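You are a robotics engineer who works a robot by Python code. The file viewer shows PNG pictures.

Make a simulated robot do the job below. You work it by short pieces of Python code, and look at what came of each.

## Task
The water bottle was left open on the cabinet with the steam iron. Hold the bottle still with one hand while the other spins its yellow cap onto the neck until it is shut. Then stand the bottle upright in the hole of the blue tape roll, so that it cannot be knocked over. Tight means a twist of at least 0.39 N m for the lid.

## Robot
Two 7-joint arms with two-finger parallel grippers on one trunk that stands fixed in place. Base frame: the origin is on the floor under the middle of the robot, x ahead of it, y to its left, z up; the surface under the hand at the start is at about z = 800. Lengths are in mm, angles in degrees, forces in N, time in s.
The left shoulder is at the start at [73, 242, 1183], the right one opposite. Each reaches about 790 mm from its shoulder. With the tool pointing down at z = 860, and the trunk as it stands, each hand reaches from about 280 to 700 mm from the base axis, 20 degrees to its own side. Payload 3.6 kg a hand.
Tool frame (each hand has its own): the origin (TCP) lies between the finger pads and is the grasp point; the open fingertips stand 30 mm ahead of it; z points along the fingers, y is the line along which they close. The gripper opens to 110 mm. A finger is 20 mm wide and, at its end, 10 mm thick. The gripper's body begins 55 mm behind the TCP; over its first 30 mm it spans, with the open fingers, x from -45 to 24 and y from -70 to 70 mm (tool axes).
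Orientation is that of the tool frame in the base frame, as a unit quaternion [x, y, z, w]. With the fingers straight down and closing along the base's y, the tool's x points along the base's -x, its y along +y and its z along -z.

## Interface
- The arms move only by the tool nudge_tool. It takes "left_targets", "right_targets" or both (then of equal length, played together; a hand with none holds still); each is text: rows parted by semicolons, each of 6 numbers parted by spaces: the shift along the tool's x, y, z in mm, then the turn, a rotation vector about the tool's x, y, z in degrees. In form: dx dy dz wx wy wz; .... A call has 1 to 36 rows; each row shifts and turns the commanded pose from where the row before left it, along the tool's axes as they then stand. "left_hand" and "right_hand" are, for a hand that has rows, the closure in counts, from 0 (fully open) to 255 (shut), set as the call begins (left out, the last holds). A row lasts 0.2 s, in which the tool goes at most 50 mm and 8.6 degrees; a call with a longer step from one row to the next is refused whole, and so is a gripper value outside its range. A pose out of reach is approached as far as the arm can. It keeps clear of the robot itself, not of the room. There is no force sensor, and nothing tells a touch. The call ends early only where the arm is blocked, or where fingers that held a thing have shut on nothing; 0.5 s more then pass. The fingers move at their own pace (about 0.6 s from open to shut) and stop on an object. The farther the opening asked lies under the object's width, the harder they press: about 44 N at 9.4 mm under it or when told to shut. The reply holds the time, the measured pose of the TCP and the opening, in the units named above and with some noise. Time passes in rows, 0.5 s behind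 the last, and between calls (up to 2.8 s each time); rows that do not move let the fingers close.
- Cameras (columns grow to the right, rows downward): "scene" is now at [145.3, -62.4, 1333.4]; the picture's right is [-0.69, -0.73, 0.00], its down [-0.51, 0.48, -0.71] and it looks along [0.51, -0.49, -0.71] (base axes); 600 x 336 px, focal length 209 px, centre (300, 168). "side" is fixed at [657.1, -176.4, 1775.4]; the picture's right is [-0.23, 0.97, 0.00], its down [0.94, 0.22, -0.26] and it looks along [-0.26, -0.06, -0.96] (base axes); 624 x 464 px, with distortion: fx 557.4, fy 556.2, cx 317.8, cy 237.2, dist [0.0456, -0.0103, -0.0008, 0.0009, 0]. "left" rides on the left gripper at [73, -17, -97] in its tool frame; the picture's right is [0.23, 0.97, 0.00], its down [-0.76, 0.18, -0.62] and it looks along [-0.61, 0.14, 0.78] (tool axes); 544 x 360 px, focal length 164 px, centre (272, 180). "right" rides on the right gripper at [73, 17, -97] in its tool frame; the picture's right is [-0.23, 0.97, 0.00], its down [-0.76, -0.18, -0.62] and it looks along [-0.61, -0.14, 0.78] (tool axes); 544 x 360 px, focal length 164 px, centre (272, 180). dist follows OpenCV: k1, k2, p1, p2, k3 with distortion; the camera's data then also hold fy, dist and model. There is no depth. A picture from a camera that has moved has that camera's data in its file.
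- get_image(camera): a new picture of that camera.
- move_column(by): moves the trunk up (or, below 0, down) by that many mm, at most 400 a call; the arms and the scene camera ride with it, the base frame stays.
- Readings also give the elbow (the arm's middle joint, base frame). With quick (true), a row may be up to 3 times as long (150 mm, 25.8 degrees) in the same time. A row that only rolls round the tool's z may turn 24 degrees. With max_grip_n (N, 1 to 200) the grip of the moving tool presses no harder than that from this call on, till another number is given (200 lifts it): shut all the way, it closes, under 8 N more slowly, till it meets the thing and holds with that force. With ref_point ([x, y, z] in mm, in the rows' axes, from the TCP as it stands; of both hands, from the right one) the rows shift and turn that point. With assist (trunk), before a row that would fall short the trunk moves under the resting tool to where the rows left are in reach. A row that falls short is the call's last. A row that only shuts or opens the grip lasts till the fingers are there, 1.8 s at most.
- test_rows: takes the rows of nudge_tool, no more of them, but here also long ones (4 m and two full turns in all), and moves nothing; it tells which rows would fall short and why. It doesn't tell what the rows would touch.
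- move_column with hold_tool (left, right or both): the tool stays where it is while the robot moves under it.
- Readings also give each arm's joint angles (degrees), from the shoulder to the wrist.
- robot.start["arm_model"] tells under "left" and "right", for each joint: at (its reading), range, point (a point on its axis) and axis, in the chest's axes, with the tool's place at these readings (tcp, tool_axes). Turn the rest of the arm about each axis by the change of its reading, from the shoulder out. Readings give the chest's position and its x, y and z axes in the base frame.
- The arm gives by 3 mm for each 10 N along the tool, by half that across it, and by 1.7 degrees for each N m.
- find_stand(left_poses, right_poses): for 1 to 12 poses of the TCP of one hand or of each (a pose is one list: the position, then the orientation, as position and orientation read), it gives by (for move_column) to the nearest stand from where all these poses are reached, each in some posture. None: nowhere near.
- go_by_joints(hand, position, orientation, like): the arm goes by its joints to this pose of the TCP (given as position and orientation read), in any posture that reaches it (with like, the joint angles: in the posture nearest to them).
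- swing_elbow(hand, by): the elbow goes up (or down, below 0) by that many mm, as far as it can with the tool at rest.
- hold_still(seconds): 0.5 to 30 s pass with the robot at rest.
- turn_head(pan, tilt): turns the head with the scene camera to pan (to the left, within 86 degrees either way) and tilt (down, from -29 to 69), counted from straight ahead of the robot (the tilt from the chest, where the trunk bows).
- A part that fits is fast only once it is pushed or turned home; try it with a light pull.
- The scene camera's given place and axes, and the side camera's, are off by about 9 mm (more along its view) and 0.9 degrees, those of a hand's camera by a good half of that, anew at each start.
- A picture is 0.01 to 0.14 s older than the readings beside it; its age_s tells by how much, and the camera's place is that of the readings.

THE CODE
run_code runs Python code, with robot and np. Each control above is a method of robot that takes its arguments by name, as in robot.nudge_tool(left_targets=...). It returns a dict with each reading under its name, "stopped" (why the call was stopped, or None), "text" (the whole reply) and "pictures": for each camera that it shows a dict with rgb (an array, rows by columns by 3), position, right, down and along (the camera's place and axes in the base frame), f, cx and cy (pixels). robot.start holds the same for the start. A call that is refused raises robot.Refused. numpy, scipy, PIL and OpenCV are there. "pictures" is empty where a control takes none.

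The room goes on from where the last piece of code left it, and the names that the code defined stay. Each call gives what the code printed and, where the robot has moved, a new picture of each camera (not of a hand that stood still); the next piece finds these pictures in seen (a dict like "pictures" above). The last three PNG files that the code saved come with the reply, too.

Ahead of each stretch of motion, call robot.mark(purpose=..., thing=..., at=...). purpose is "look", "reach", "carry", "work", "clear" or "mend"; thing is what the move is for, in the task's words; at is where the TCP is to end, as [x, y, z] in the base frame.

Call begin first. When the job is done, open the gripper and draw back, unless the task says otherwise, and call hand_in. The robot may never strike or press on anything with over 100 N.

Request:
begin()

```text
The code runs in /workdir/runs/start0.
t: 0.0
left_position: [474.8, 20.3, 1159.8]
left_orientation: [-0.001, 1.0, 0.0, 0.0]
left_opening: 110.2
left_joint angles: [123.5, 12.6, -93.2, 83.0, 153.1, -117.0, 110.2]
left_elbow: [356.7, 280.5, 1313.9]
right_position: [432.6, -372.8, 1200.5]
right_orientation: [0.0, 1.0, 0.0, 0.0]
right_opening: 110.0
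right_joint angles: [-6.7, 132.6, 23.9, 99.1, 163.9, -105.0, 55.9]
right_elbow: [159.5, -462.4, 1388.4]
trunk travel left (down, up): [-299.0, 464.0]
chest position: [53.0, -0.9, 1185.4]
chest axes: [[0.9889, 0.0002, -0.1488], [-0.0002, 1.0, 0.0002], [0.1488, -0.0001, 0.9889]]
head pan, tilt: [-43.4, 44.8]
at 0 s; pictures: scene, right, left, side
```

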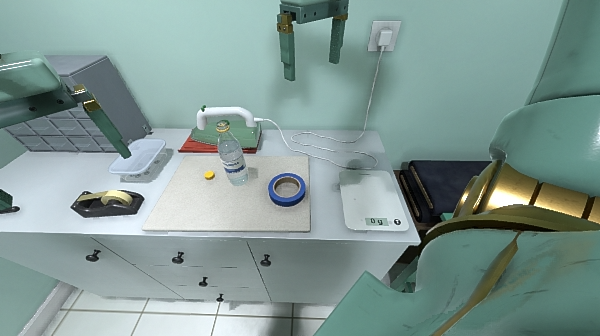

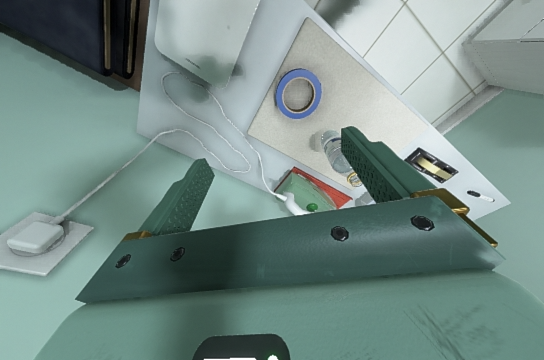

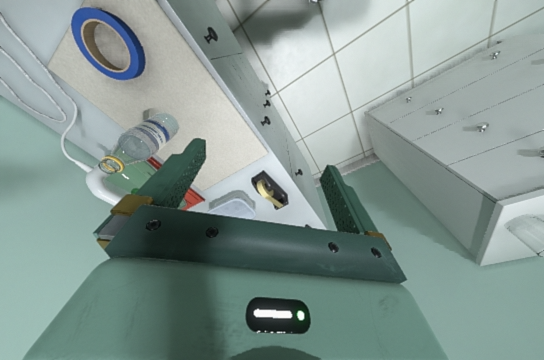

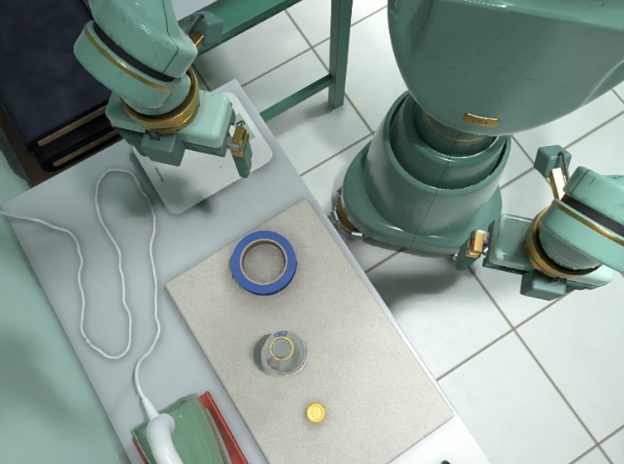

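```python
import cv2, json
from PIL import Image
s=robot.start
print(s.keys())
for k,v in s.items():
    if k not in('pictures','text'): print(k,v)
for c,p in s['pictures'].items():
    print(c,{k:(v if k!='rgb' else v.shape) for k,v in p.items()})
def crop(p,x0,y0,x1,y1,z,name):
    im=p['rgb'][y0:y1,x0:x1]
    im=cv2.resize(im,None,fx=z,fy=z,interpolation=cv2.INTER_CUBIC)
    Image.fromarray(im).save(name)
P=s['pictures']
crop(P['scene'],170,95,330,215,7,'a.png')
crop(P['side'],210,210,360,440,5,'b.png')
crop(P['left'],50,0,220,200,5,'c.png')
```

```text
dict_keys(['stopped', 'text', 't', 'left_position', 'left_orientation', 'left_opening', 'left_joint angles', 'left_elbow', 'right_position', 'right_orientation', 'right_opening', 'right_joint angles', 'right_elbow', 'trunk travel left (down, up)', 'chest position', 'chest axes', 'head pan, tilt', 'pictures', 'arm_model'])
stopped None
t 0.0
left_position [474.8, 20.3, 1159.8]
left_orientation [-0.001, 1.0, 0.0, 0.0]
left_opening 110.2
left_joint angles [123.5, 12.6, -93.2, 83.0, 153.1, -117.0, 110.2]
left_elbow [356.7, 280.5, 1313.9]
right_position [432.6, -372.8, 1200.5]
right_orientation [0.0, 1.0, 0.0, 0.0]
right_opening 110.0
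right_joint angles [-6.7, 132.6, 23.9, 99.1, 163.9, -105.0, 55.9]
right_elbow [159.5, -462.4, 1388.4]
trunk travel left (down, up) [-299.0, 464.0]
chest position [53.0, -0.9, 1185.4]
chest axes [[0.9889, 0.0002, -0.1488], [-0.0002, 1.0, 0.0002], [0.1488, -0.0001, 0.9889]]
head pan, tilt [-43.4, 44.8]
arm_model {'left': {'at': [123.49, 12.57, -93.22, 83.05, 153.13, -116.98, 110.17], 'range': [[-66.0, 170.0], [-23.0, 147.0], [-147.0, 147.0], [2.0, 144.0], [-164.0, 164.0], [-164.0, 164.0], [-172.0, 172.0]], 'point': [[19.4, 173.9, 0.2], [19.4, 241.9, 0.2], [95.5, 262.3, 50.6], [279.4, 281.4, 170.5], [330.7, 204.4, 198.5], [391.2, 20.1, 225.5], [399.4, 20.1, 171.2]], 'axis': [[0.0, -1.0, 0.0002], [-0.5522, 0.0001, 0.8337], [-0.8137, -0.2177, -0.539], [0.5412, 0.0547, -0.8391], [-0.309, 0.941, -0.138], [-0.8787, 0.2977, 0.3732], [-0.1491, 0.0004, 0.9888]], 'slides': [False, False, False, False, False, False, False], 'tcp': [419.6, 20.1, 37.7], 'tool_axes': [[-0.9888, -0.0014, -0.1491], [-0.0013, 1.0, -0.0006], [0.1491, -0.0004, -0.9888]]}, 'right': {'at': [-6.67, 132.59, 23.9, 99.05, 163.86, -105.04, 55.87], 'range': [[-66.0, 170.0], [-23.0, 147.0], [-147.0, 147.0], [2.0, 144.0], [-164.0, 164.0], [-164.0, 164.0], [-172.0, 172.0]], 'point': [[19.3, -173.5, 0.2], [19.3, -241.5, 0.2], [26.7, -310.4, 63.2], [71.2, -463.2, 215.5], [162.4, -447.5, 243.4], [342.3, -371.8, 259.5], [350.6, -371.8, 205.2]], 'axis': [[0.0, -1.0, 0.0002], [-0.9933, 0.0, 0.1156], [0.0782, -0.7361, 0.6723], [-0.3247, 0.6188, 0.7153], [0.9185, 0.3866, 0.0825], [0.7838, -0.4859, -0.3867], [0.1497, -0.001, -0.9887]], 'slides': [False, False, False, False, False, False, False], 'tcp': [370.8, -372.0, 71.7], 'tool_axes': [[-0.9887, -0.0006, -0.1497], [-0.0005, 1.0, -0.001], [0.1497, -0.001, -0.9887]]}}
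scene {'position': array([ 145.3,  -62.4, 1333.4]), 'right': array([-6.872e-01, -7.264e-01,  2.000e-04]), 'down': array([-0.5124,  0.4845, -0.709 ]), 'along': array([ 0.5149, -0.4874, -0.7052]), 'f': 209.4, 'cx': 300.0, 'cy': 168.0, 'age_s': 0.046, 'rgb': (336, 600, 3)}
right {'position': array([ 358.9, -354.8, 1297.6]), 'right': array([2.250e-01, 9.743e-01, 3.000e-04]), 'down': array([ 0.7621, -0.1762,  0.623 ]), 'along': array([ 0.6071, -0.14  , -0.7822]), 'f': 164.2, 'cx': 272.0, 'cy': 180.0, 'age_s': 0.05, 'rgb': (360, 544, 3)}
left {'position': array([ 403.2,    4. , 1256.6]), 'right': array([-2.289e-01,  9.735e-01,  1.000e-04]), 'down': array([0.7615, 0.179 , 0.6229]), 'along': array([ 0.6064,  0.1427, -0.7822]), 'f': 164.2, 'cx': 272.0, 'cy': 180.0, 'age_s': 0.032, 'rgb': (360, 544, 3)}
side {'position': array([ 657.1, -176.4, 1775.4]), 'right': array([-0.2311,  0.9729,  0.    ]), 'down': array([ 0.9389,  0.223 , -0.2624]), 'along': array([-0.2553, -0.0606, -0.965 ]), 'f': 557.4, 'cx': 317.8, 'cy': 237.2, 'fy': 556.2, 'dist': array([ 0.0456, -0.0103, -0.0008,  0.0009,  0.    ]), 'model': 'radial', 'age_s': 0.095, 'rgb': (464, 624, 3)}
at 0 s; pictures: a.png, b.png, c.png
```

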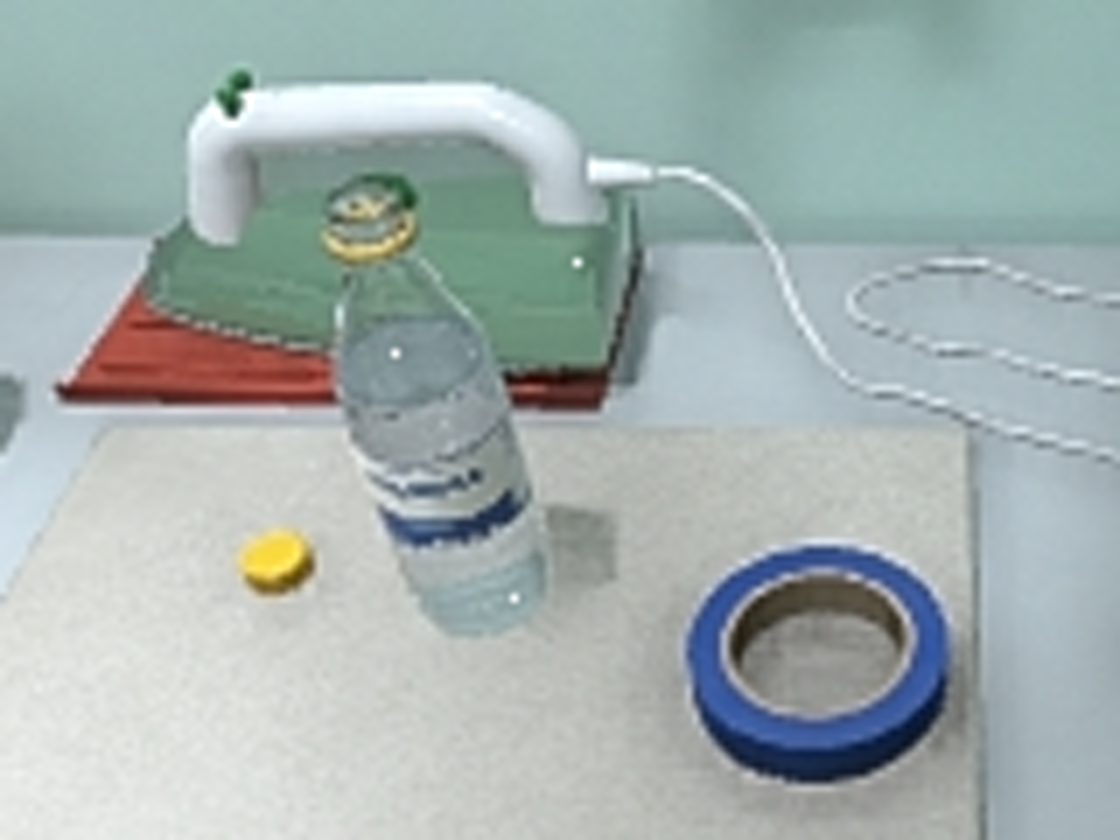

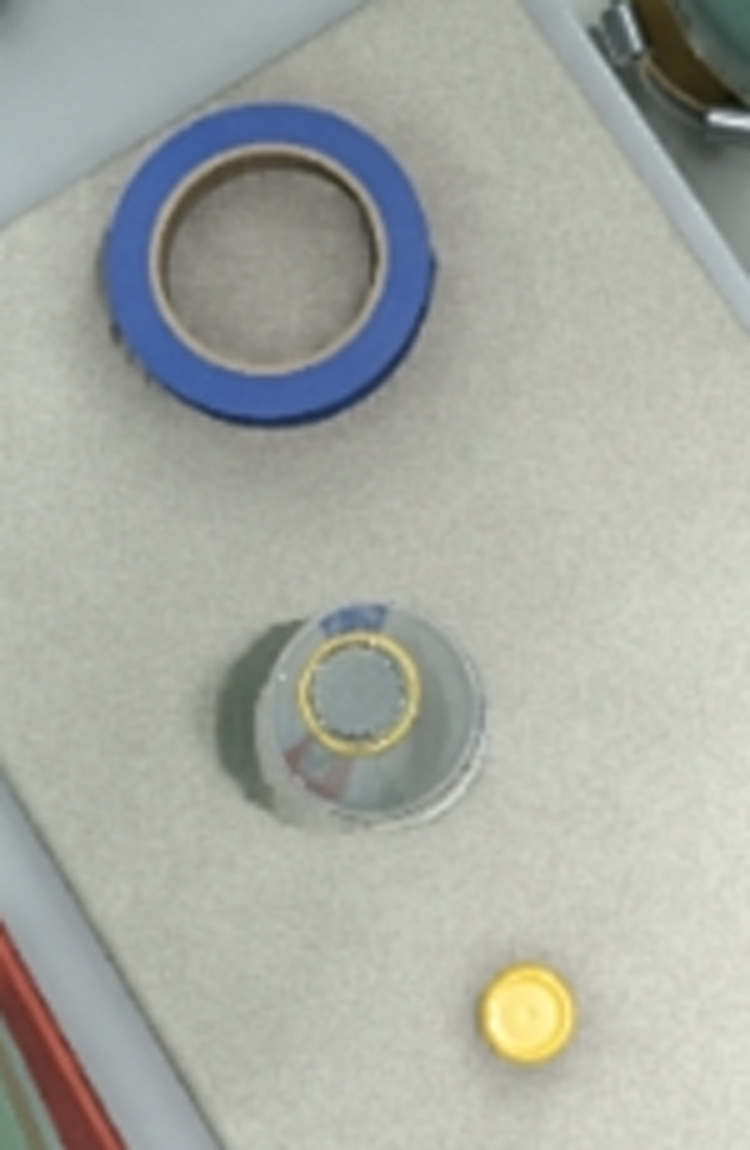

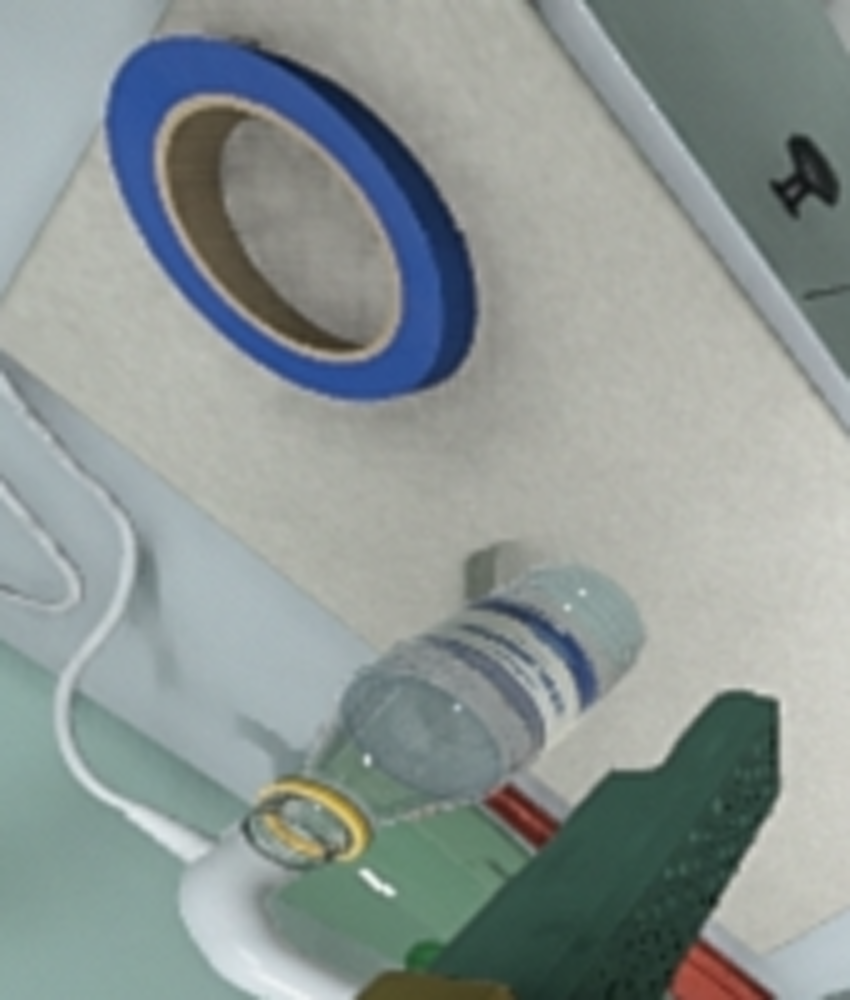

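```python
def grab(cam,n=6):
    ims=[];p=None
    for i in range(n):
        r=robot.get_image(camera=cam); p=r['pictures'][cam]; ims.append(p['rgb'].astype(np.float32))
    p=dict(p); p['rgb']=np.clip(np.mean(ims,0)+.5,0,255).astype(np.uint8); return p
P={c:grab(c) for c in ['scene','side','left','right']}
def ray(p,u,v):
    if 'dist' in p:
        K=np.array([[p['f'],0,p['cx']],[0,p['fy'],p['cy']],[0,0,1]])
        x,y=cv2.undistortPoints(np.array([[[u,v]]],float),K,np.array(p['dist']))[0,0]
    else: x=(u-p['cx'])/p['f']; y=(v-p['cy'])/p['f']
    d=p['along']+x*p['right']+y*p['down']; return np.array(p['position']),d/np.linalg.norm(d)
def proj(p,X):
    X=np.atleast_2d(X)-p['position']; z=X@p['along']; x=X@p['right']/z; y=X@p['down']/z
    if 'dist' in p:
        k1,k2,p1,p2,k3=p['dist']; r=x*x+y*y; g=1+k1*r+k2*r*r+k3*r**3
        x,y=x*g+2*p1*x*y+p2*(r+2*x*x),y*g+p1*(r+2*y*y)+2*p2*x*y
    return np.c_[p['cx']+p['f']*x,p['cy']+p.get('fy',p['f'])*y]
def atz(p,u,v,z):
    o,d=ray(p,u,v); return o+d*(z-o[2])/d[2]
def tri(obs):
    A=np.zeros((3,3));b=np.zeros(3);R=[ray(*o) for o in obs]
    for o,d in R:
        M=np.eye(3)-np.outer(d,d);A+=M;b+=M@o
    X=np.linalg.solve(A,b)
    return X.round(1),[round(float(np.linalg.norm(np.cross(X-o,d))),1) for o,d in R]
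def cropim(p,x0,y0,x1,y1,z):
    return cv2.resize(p['rgb'][y0:y1,x0:x1],None,fx=z,fy=z,interpolation=cv2.INTER_CUBIC)
Image.fromarray(np.hstack([cropim(P['scene'],194,160,224,190,16),cropim(P['side'],300,397,330,427,16)])).save('a.png')
crop(P['right'],240,40,420,220,6,'b.png')
crop(P['scene'],0,0,600,336,2,'c.png')
print(robot.get_image(camera='side')['text'])
```

```text
taken
at 0 s; pictures: a.png, b.png, c.png
```

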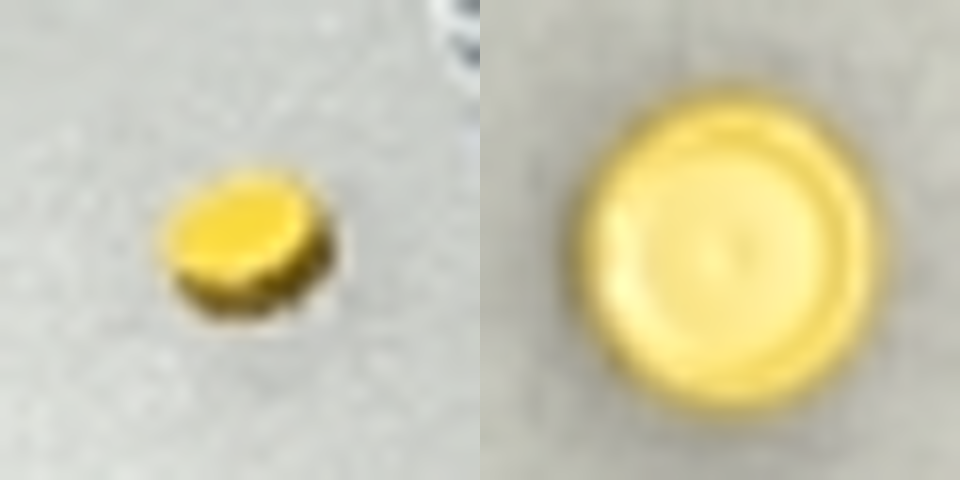

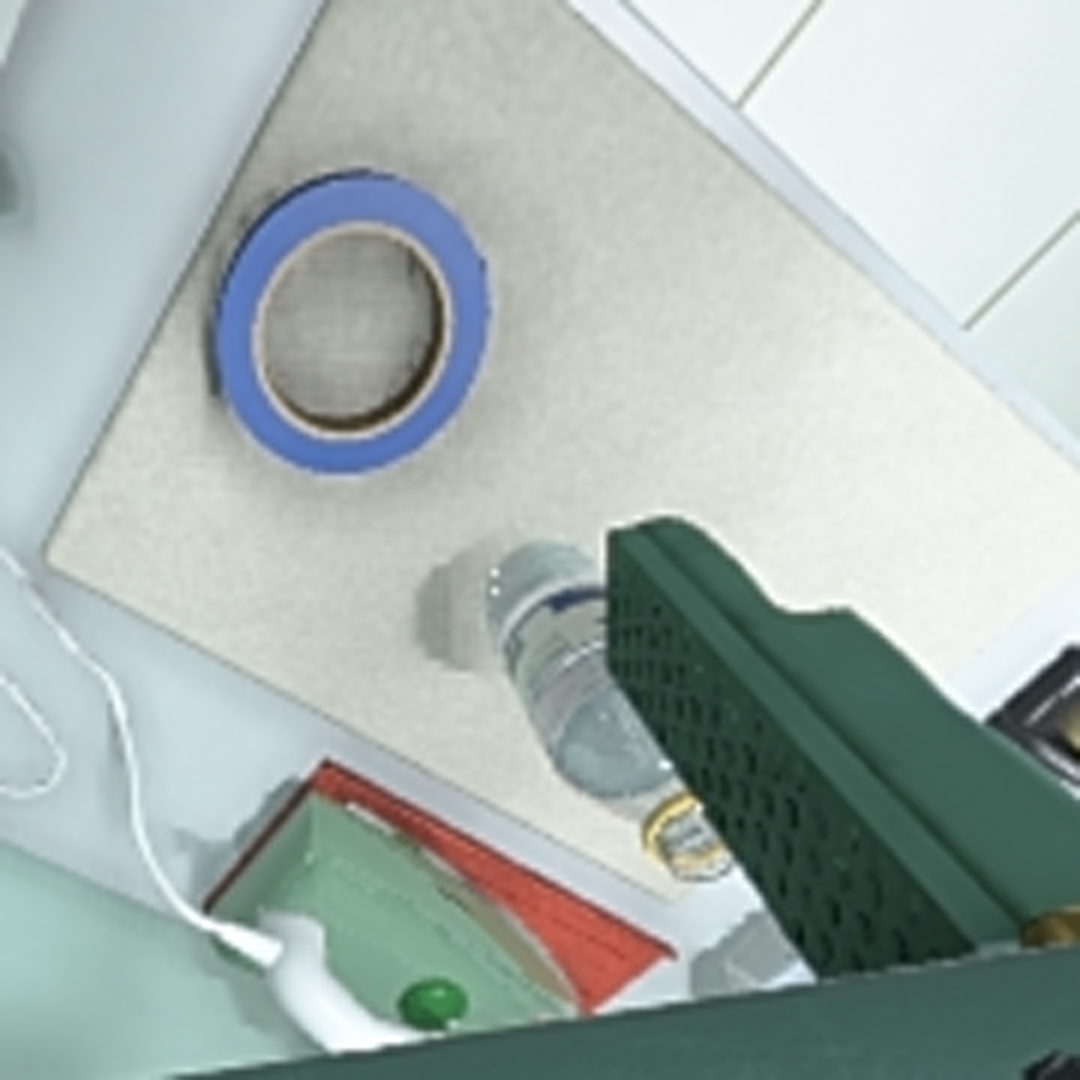

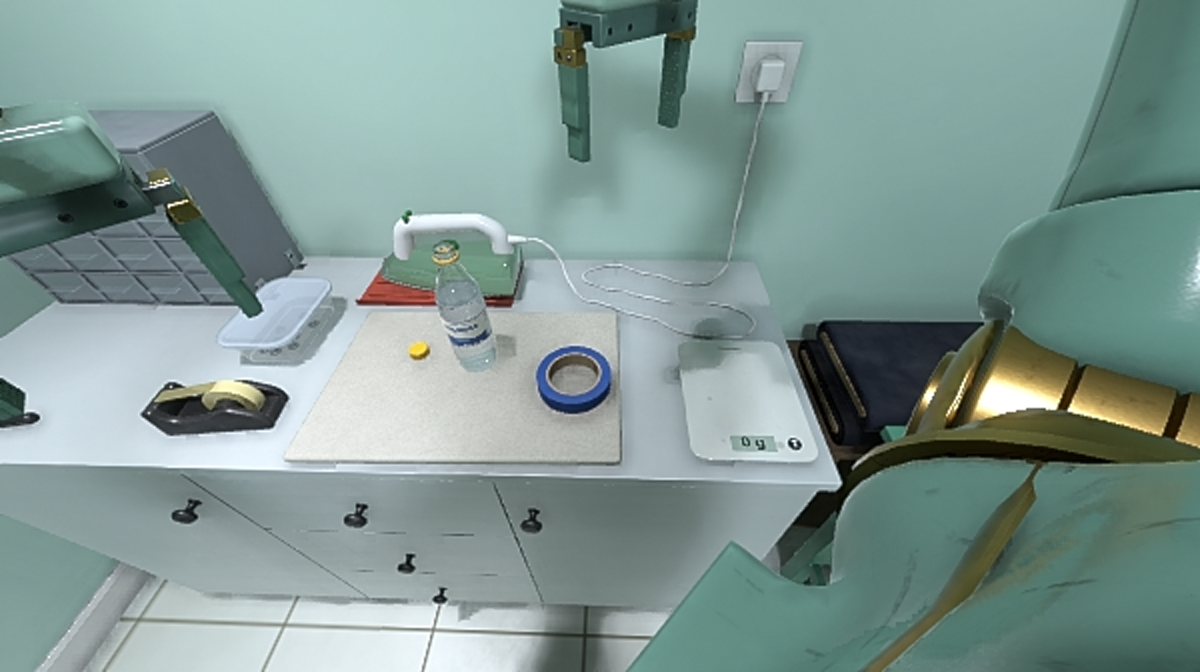

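```python
sc,sd,L,Rr=P['scene'],P['side'],P['left'],P['right']
print('roll',tri([(sc,286.7,187.1),(sd,263.8,261.8),(L,106,45.6),(Rr,298.7,95)]))
print('cap',tri([(sc,194+240/16,160+226/16),(sd,300+730/16,397+250/16)]))
print('ring',tri([(sc,170+368/7,95+232/7),(sd,210+360/5,210+693/5),(L,50+314/5,820/5),(Rr,240+688/6,40+833/6)]))
print('neck top',tri([(sc,170+366/7,95+203/7),(sd,210+358/5,210+691/5),(L,50+290/5,833/5)]))
print('mat corner far right',tri([(sc,308,156),(sd,165.5,285.5),(L,48,66),(Rr,240+45/6,40+558/6)]))
print('mat corner near right',tri([(sc,310.5,231.5),(sd,305,198),(Rr,307,17)]))
print('mat corner near left',tri([(sc,142,230.5),(sd,455,414),(L,269,153)]))
for c in P: crop(P[c],0,0,P[c]['rgb'].shape[1],P[c]['rgb'].shape[0],2.5,c+'.png')
```

```text
roll (array([ 469.7, -313.1,  842. ]), [2.8, 4.8, 2.3, 8.7])
cap (array([ 676.7, -146. ,  856.2]), [20.9, 20.9])
ring (array([ 617.3, -231.3, 1018.4]), [3.8, 3.5, 3.0, 4.1])
neck top (array([ 618.8, -233.6, 1028.7]), [4.3, 1.3, 4.7])
mat corner far right (array([ 544.8, -476.2,  814.4]), [7.9, 4.6, 2.6, 7.1])
mat corner near right (array([ 329.3, -274.5,  811.9]), [1.4, 6.2, 6.7])
mat corner near left (array([643.6,  51.9, 815.5]), [1.9, 1.6, 1.4])
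at 0 s; pictures: side.png, left.png, right.png
```

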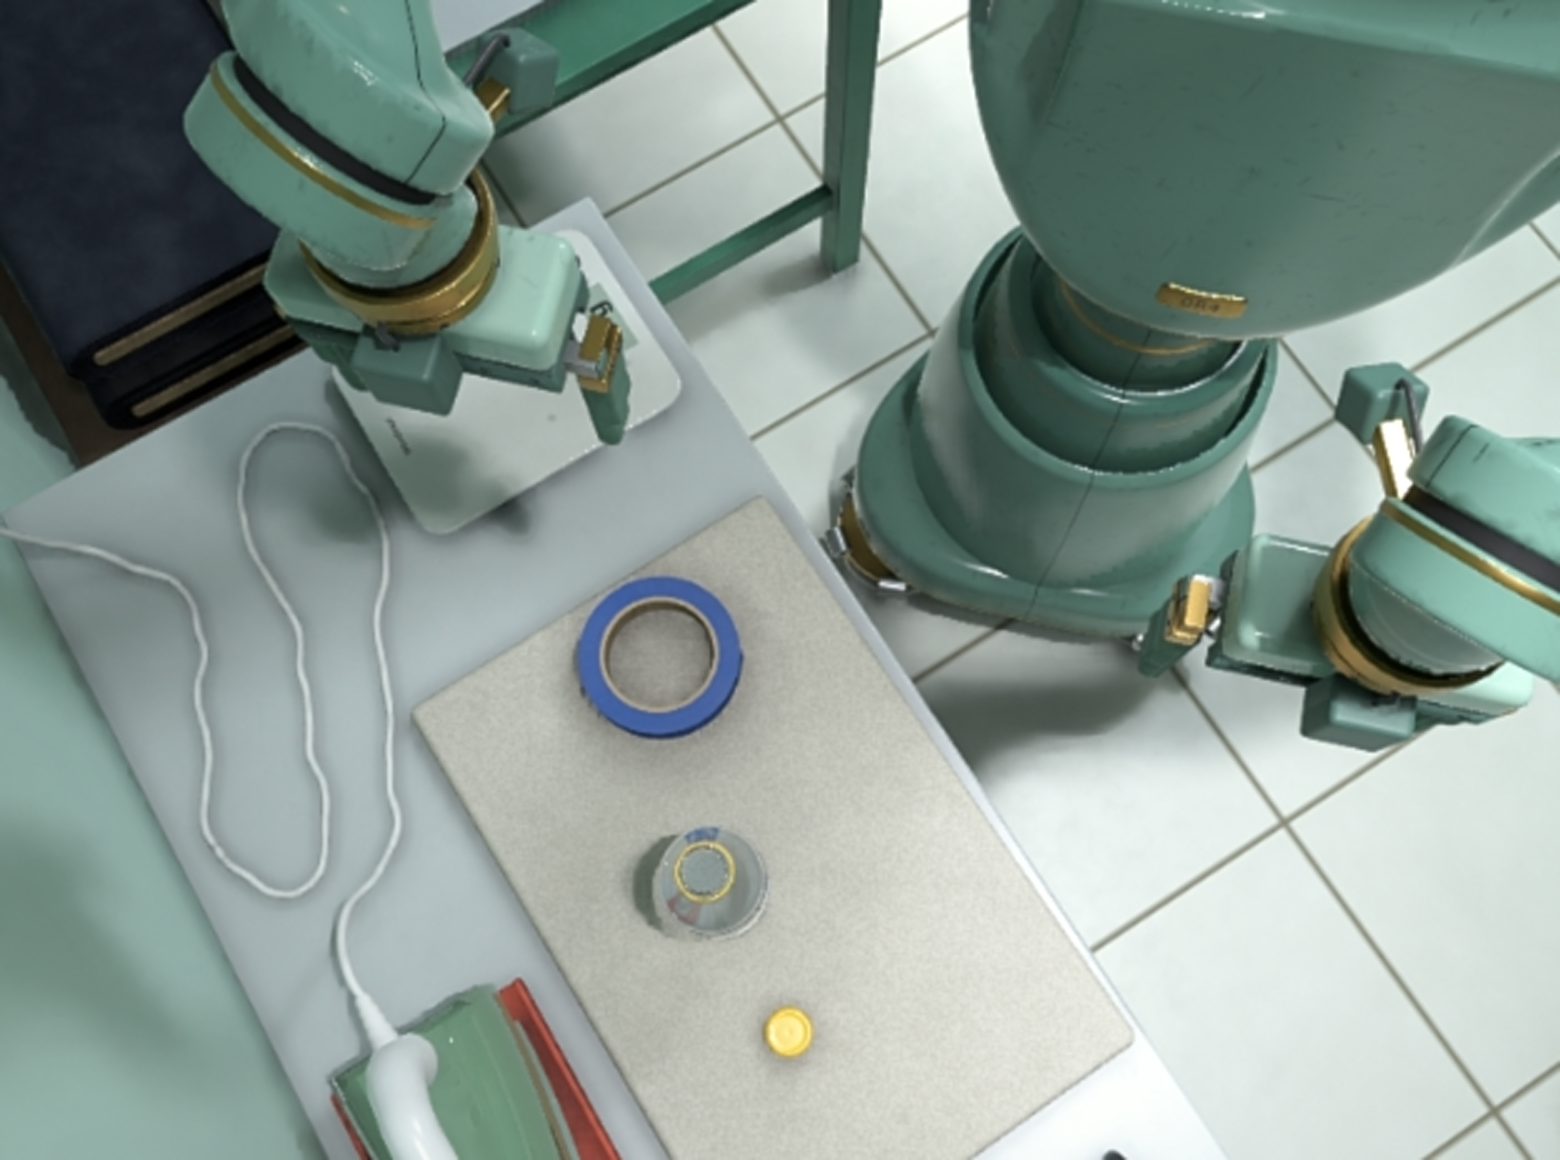

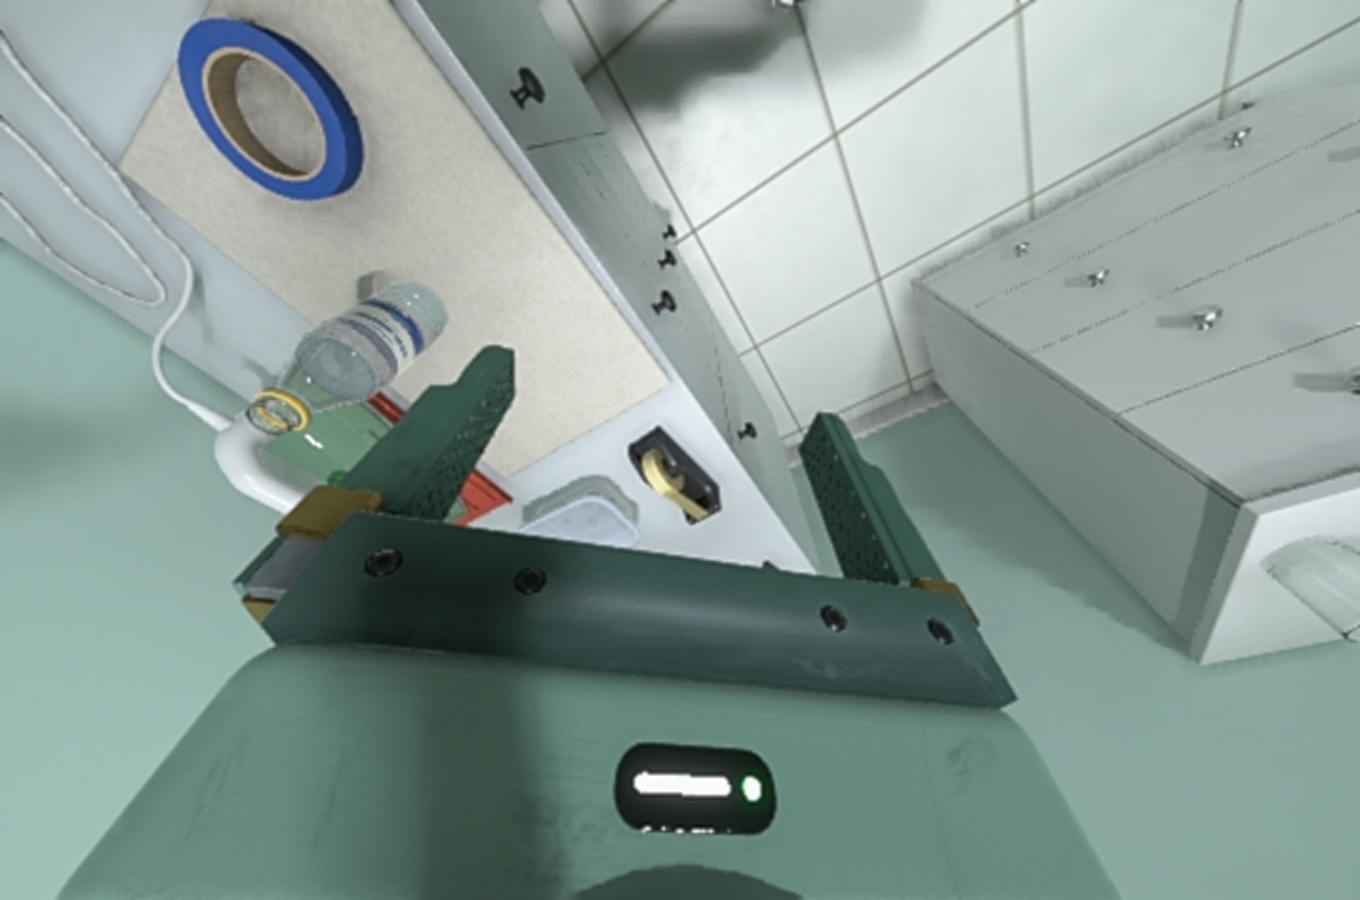

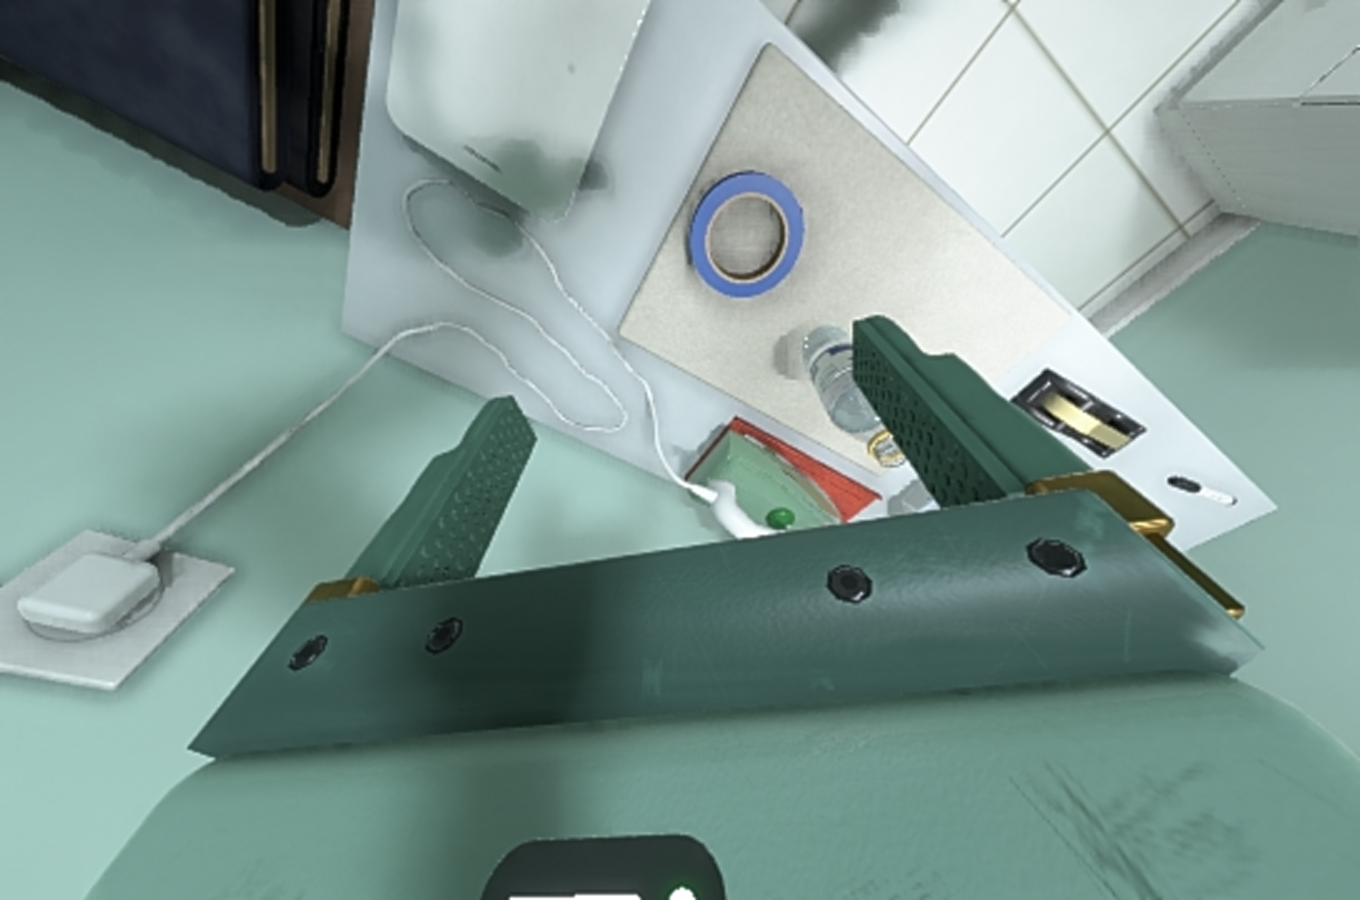

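```python
from scipy.spatial.transform import Rotation as Ro
from scipy.optimize import least_squares
np.set_printoptions(precision=2,suppress=True,linewidth=160)
print('cap',tri([(sc,194+240/16,160+226/16),(sd,300+250/16,397+250/16)]))
def Rz(a): return Ro.from_euler('z',a,degrees=True).as_matrix()
Rdown=np.diag([-1.,1,-1])
def down(yaw): return Rz(yaw)@Rdown
def sideR(az,pitch=0,up=True):
    a=np.radians(az);p=np.radians(pitch)
    z=np.array([np.cos(a)*np.cos(p),np.sin(a)*np.cos(p),-np.sin(p)])
    x=np.array([0,0,1.])-z*z[2]; x/=np.linalg.norm(x)
    if not up:x=-x
    return np.c_[x,np.cross(z,x),z]
def pose(p,R): return [float(v) for v in p]+[float(v) for v in Ro.from_matrix(R).as_quat()]
rp=[pose([680,-180,847],down(0)),pose([618,-232,1090],down(0)),pose([618,-232,1050],down(0)),pose([470,-313,1095],down(0))]
print(robot.find_stand(right_poses=rp))
for az in(-30,-45,-60):
  for up in (True,False):
    lp=[pose([618,-232,915],sideR(az,0,up))]
    print(az,up,robot.find_stand(left_poses=lp)['text'],'|',robot.find_stand(left_poses=lp*4,right_poses=rp)['text'])
```

```text
cap (array([ 693.7, -171. ,  834.7]), [0.4, 0.4])
{'stopped': None, 'text': 'by: -200.0', 'by': -200.0, 'pictures': {}}
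-30 True by: -200.0 | by: -200.0
-30 False by: -200.0 | by: -200.0
-45 True by: -200.0 | by: -200.0
-45 False by: -200.0 | by: -200.0
-60 True by: -200.0 | by: -200.0
-60 False by: -200.0 | by: -200.0
at 0 s; pictures: scene, side
```

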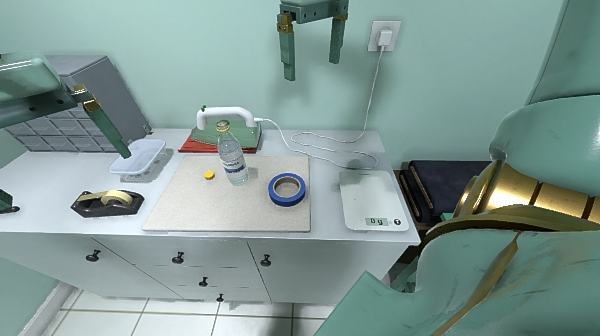

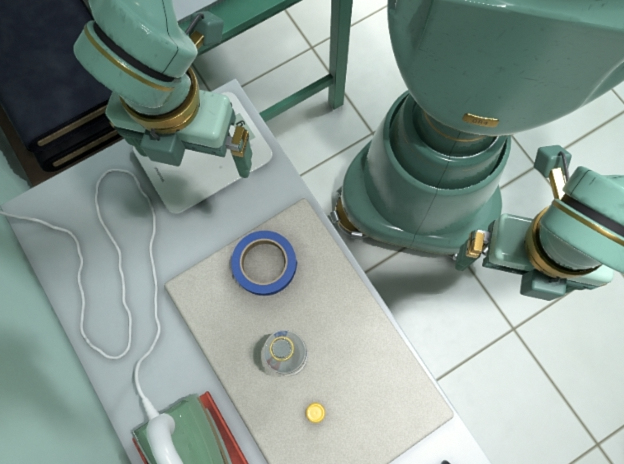

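```python
for p in ([694,-171,847],[618,-232,1090],[618,-232,1050],[470,-313,1095],[560,-232,847],[600,-232,847],[640,-232,847],[740,-232,847],[800,-232,847],[860,-232,847],[920,-232,847]):
    print(p,'R',robot.find_stand(right_poses=[pose(p,down(0))])['text'],'L',robot.find_stand(left_poses=[pose(p,down(0))])['text'])
for az in(-30,-45,-60):
    print(az,robot.find_stand(left_poses=[pose([618,-232,915],sideR(az,0,True))])['text'])
for az in(-20,0,20,45):
    print(az,robot.find_stand(right_poses=[pose([618,-232,915],sideR(az,0,True))])['text'],robot.find_stand(right_poses=[pose([470,-313,915],sideR(az,0,True))])['text'])
print(robot.test_rows(right_targets='-261 201 0 0 0 0; 0 0 353 0 0 0')['text'])
print(robot.test_rows(left_targets='-219 -191 0 0 0 0; 0 0 312 0 0 0')['text'])
AM=s['arm_model']
def fk(h,q,full=False):
    m=AM[h];R=np.eye(3);t=np.zeros(3);pts=[]
    for i in range(7):
        a=np.array(m['axis'][i]);a=a/np.linalg.norm(a);c=np.array(m['point'][i])
        pts.append(R@c+t)
        Ri=Ro.from_rotvec(a*np.radians(q[i]-m['at'][i])).as_matrix()
        t=t+R@(c-Ri@c);R=R@Ri
    p=R@np.array(m['tcp'])+t; Rt=R@np.array(m['tool_axes']).T
    return (p,Rt,np.array(pts)) if full else (p,Rt)
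for h in('left','right'):
    print(fk(h,[0]*7,True))
```

```text
[694, -171, 847] R by: -200.0 L by: None
[618, -232, 1090] R by: -100.0 L by: None
[618, -232, 1050] R by: -100.0 L by: None
[470, -313, 1095] R by: 0.0 L by: None
[560, -232, 847] R by: -100.0 L by: None
[600, -232, 847] R by: -200.0 L by: None
[640, -232, 847] R by: -200.0 L by: None
[740, -232, 847] R by: None L by: None
[800, -232, 847] R by: None L by: None
[860, -232, 847] R by: None L by: None
[920, -232, 847] R by: None L by: None
-30 by: -200.0
-45 by: -200.0
-60 by: -200.0
-20 by: 0.0 by: 0.0
0 by: 0.0 by: 0.0
20 by: 0.0 by: 0.0
45 by: -100.0 by: 0.0
right hand would fall short: row 1, 2 (row 1: joint 2 at its end (1 is at the shoulder); short by 154.0 mm and 0.0 degrees; the last pose is in reach with the trunk moved by -200.0 mm; with assist the robot looks for a place from which the rows are in reach)
left hand would fall short: row 1, 2 (row 1: joint 2 at its end (1 is at the shoulder); short by 168.0 mm and 0.0 degrees; no clear posture reaches the last pose from here; with assist the robot looks for a place from which the rows are in reach)
(array([  19.94,  241.81, -789.73]), array([[-1., -0.,  0.],
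       [-0.,  1., -0.],
       [-0., -0., -1.]]), array([[  19.4 ,  173.9 ,    0.2 ],
       [  19.41,  241.9 ,    0.18],
       [  19.46,  241.92,  -93.35],
       [  48.77,  241.9 , -311.75],
       [  19.69,  241.82, -403.94],
       [  19.77,  241.78, -599.79],
       [  19.79,  241.78, -654.71]]))
(array([  19.68, -241.8 , -789.74]), array([[-1.,  0.,  0.],
       [ 0.,  1., -0.],
       [-0., -0., -1.]]), array([[  19.3 , -173.5 ,    0.2 ],
       [  19.3 , -241.5 ,    0.2 ],
       [  19.42, -241.57,  -93.45],
       [  48.61, -241.54, -311.79],
       [  19.46, -241.61, -403.95],
       [  19.52, -241.69, -599.79],
       [  19.64, -241.72, -654.72]]))
at 0 s; pictures: scene, side
```

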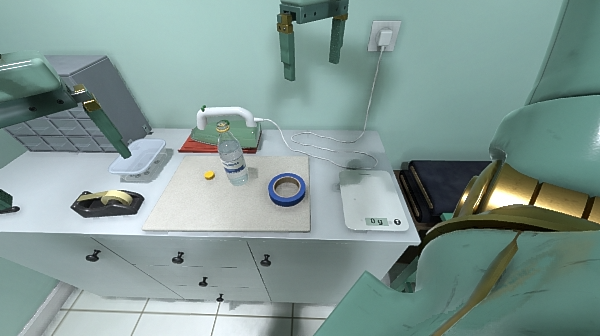

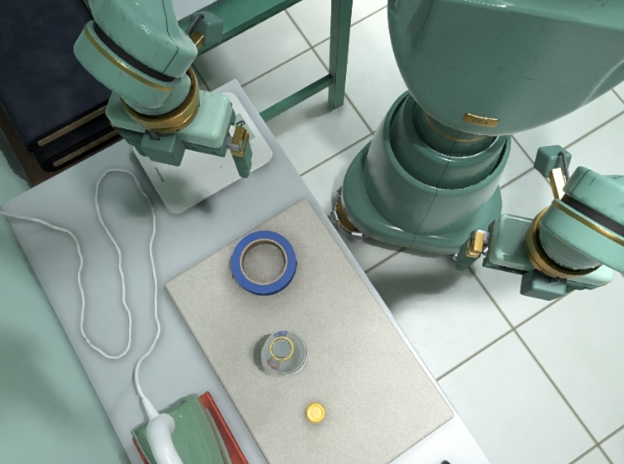

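```python
import time
t0=time.time()
for z in (700,780,847,950,1050,1100):
    out=[]
    for x in range(620,760,15):
        out.append((x,robot.find_stand(right_poses=[pose([x,-171,z],down(0))])['by']))
    print(z,out)
print(time.time()-t0)
for i in range(3):
    r=robot.get_image(camera='right');print(r.keys(),r['pictures']['right']['position'],r['pictures']['right']['right']*100)
```

```text
700 [(620, -200.0), (635, -200.0), (650, -200.0), (665, -200.0), (680, -200.0), (695, -200.0), (710, -200.0), (725, None), (740, None), (755, None)]
780 [(620, -200.0), (635, -200.0), (650, -200.0), (665, -200.0), (680, -200.0), (695, -200.0), (710, -200.0), (725, None), (740, None), (755, None)]
847 [(620, -200.0), (635, -200.0), (650, -200.0), (665, -200.0), (680, -200.0), (695, -200.0), (710, -200.0), (725, None), (740, None), (755, None)]
950 [(620, -200.0), (635, -200.0), (650, -200.0), (665, -200.0), (680, -200.0), (695, -200.0), (710, None), (725, None), (740, None), (755, None)]
1050 [(620, -100.0), (635, -100.0), (650, -100.0), (665, None), (680, None), (695, None), (710, None), (725, None), (740, None), (755, None)]
1100 [(620, -100.0), (635, -100.0), (650, None), (665, None), (680, None), (695, None), (710, None), (725, None), (740, None), (755, None)]
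7.089329957962036
dict_keys(['stopped', 'text', 'taken', 'pictures']) [ 358.9 -354.8 1297.6] [22.5  97.43  0.03]
dict_keys(['stopped', 'text', 'taken', 'pictures']) [ 358.9 -354.8 1297.6] [22.5  97.43  0.03]
dict_keys(['stopped', 'text', 'taken', 'pictures']) [ 358.9 -354.8 1297.6] [22.5  97.43  0.03]
at 0 s; pictures: scene, side
```

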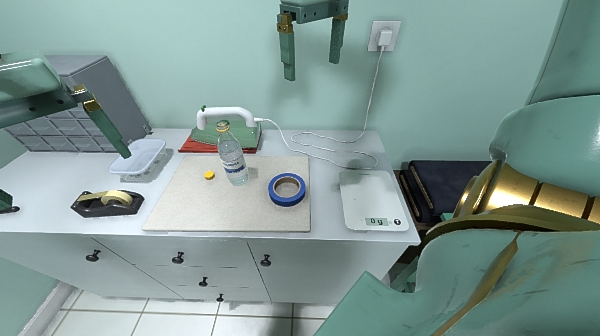

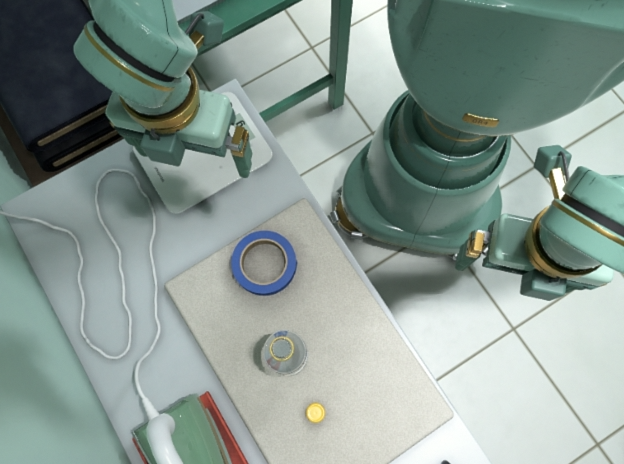

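```python
V={}   # stored views
ST=dict(s)
def tool(h,st=None):
    st=st or ST
    return np.array(st[h+'_position'],float),Ro.from_quat(st[h+'_orientation']).as_matrix()
for c in P: P[c]['cam']=c; P[c]['st']=dict(ST); V[c+'0']=P[c]
def upd(r,show=True):
    global ST
    ST={**ST,**{k:v for k,v in r.items() if k!='pictures'}}
    if show: print(r['text'])
    return r
def snap(tag,cams=('scene','side','left','right'),n=5):
    for c in cams:
        p=grab(c,n);p['cam']=c;p['st']=dict(ST);V[c+str(tag)]=p
robot.mark(purpose='reach',thing='water bottle',at=[475,20,960])
r=upd(robot.move_column(by=-200))
snap(1)
```

```text
t: 3.0
left_position: [473.9, 19.6, 961.3]
left_orientation: [0.0, 1.0, 0.0, 0.002]
left_opening: 110.2
left_joint angles: [149.9, 15.9, -100.5, 101.4, 157.0, -101.7, 112.0]
left_elbow: [400.9, 298.5, 1162.3]
right_position: [471.0, -372.8, 963.8]
right_orientation: [0.0, 0.999, -0.001, -0.054]
right_opening: 110.0
right_joint angles: [6.8, 123.4, 27.2, 108.2, 163.6, -114.1, 67.6]
right_elbow: [228.1, -495.6, 1148.0]
trunk travel left (down, up): [-99.0, 664.0]
chest position: [136.3, -0.7, 985.2]
chest axes: [[0.9255, 0.0, -0.3787], [0.0001, 1.0, 0.0001], [0.3787, -0.0002, 0.9255]]
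head pan, tilt: [-43.4, 44.8]
the right hand was carried 38.0 mm aside
at 3 s; pictures: scene, right, left, side
```

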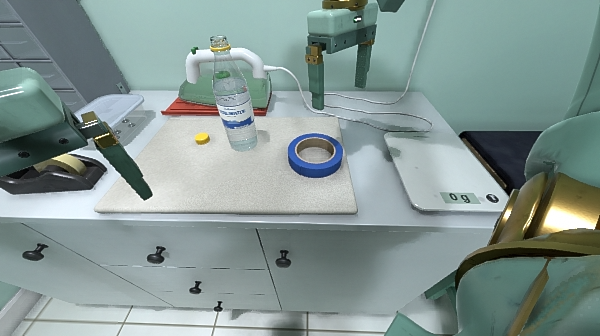

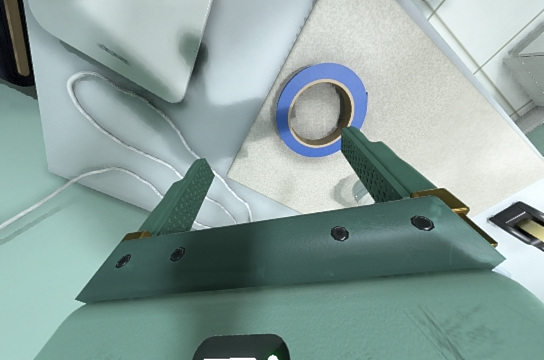

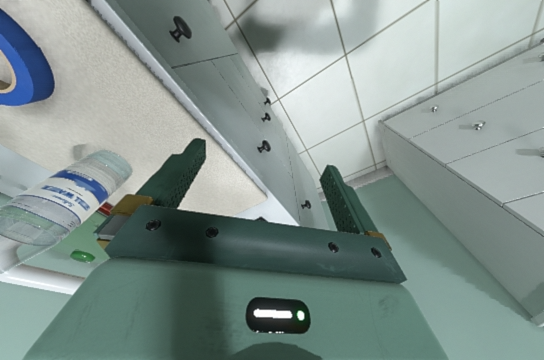

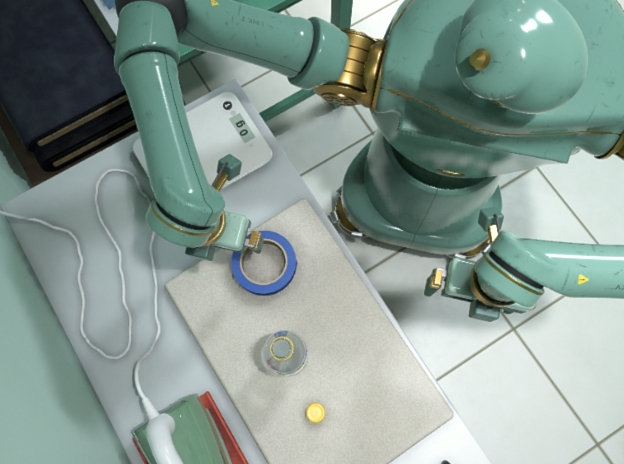

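```python
for c in ('scene','left','right'):
    p=V[c+'1'];crop(p,0,0,p['rgb'].shape[1],p['rgb'].shape[0],3,c+'.png')
print({k:v for k,v in V['scene1'].items() if k not in('rgb','st')})
```

```text
{'position': array([ 251.2,  -62.4, 1125. ]), 'right': array([-0.69, -0.73,  0.  ]), 'down': array([-0.51,  0.48, -0.71]), 'along': array([ 0.52, -0.49, -0.7 ]), 'f': 209.4, 'cx': 300.0, 'cy': 168.0, 'age_s': 0.025, 'cam': 'scene'}
at 3 s; pictures: scene.png, left.png, right.png
```

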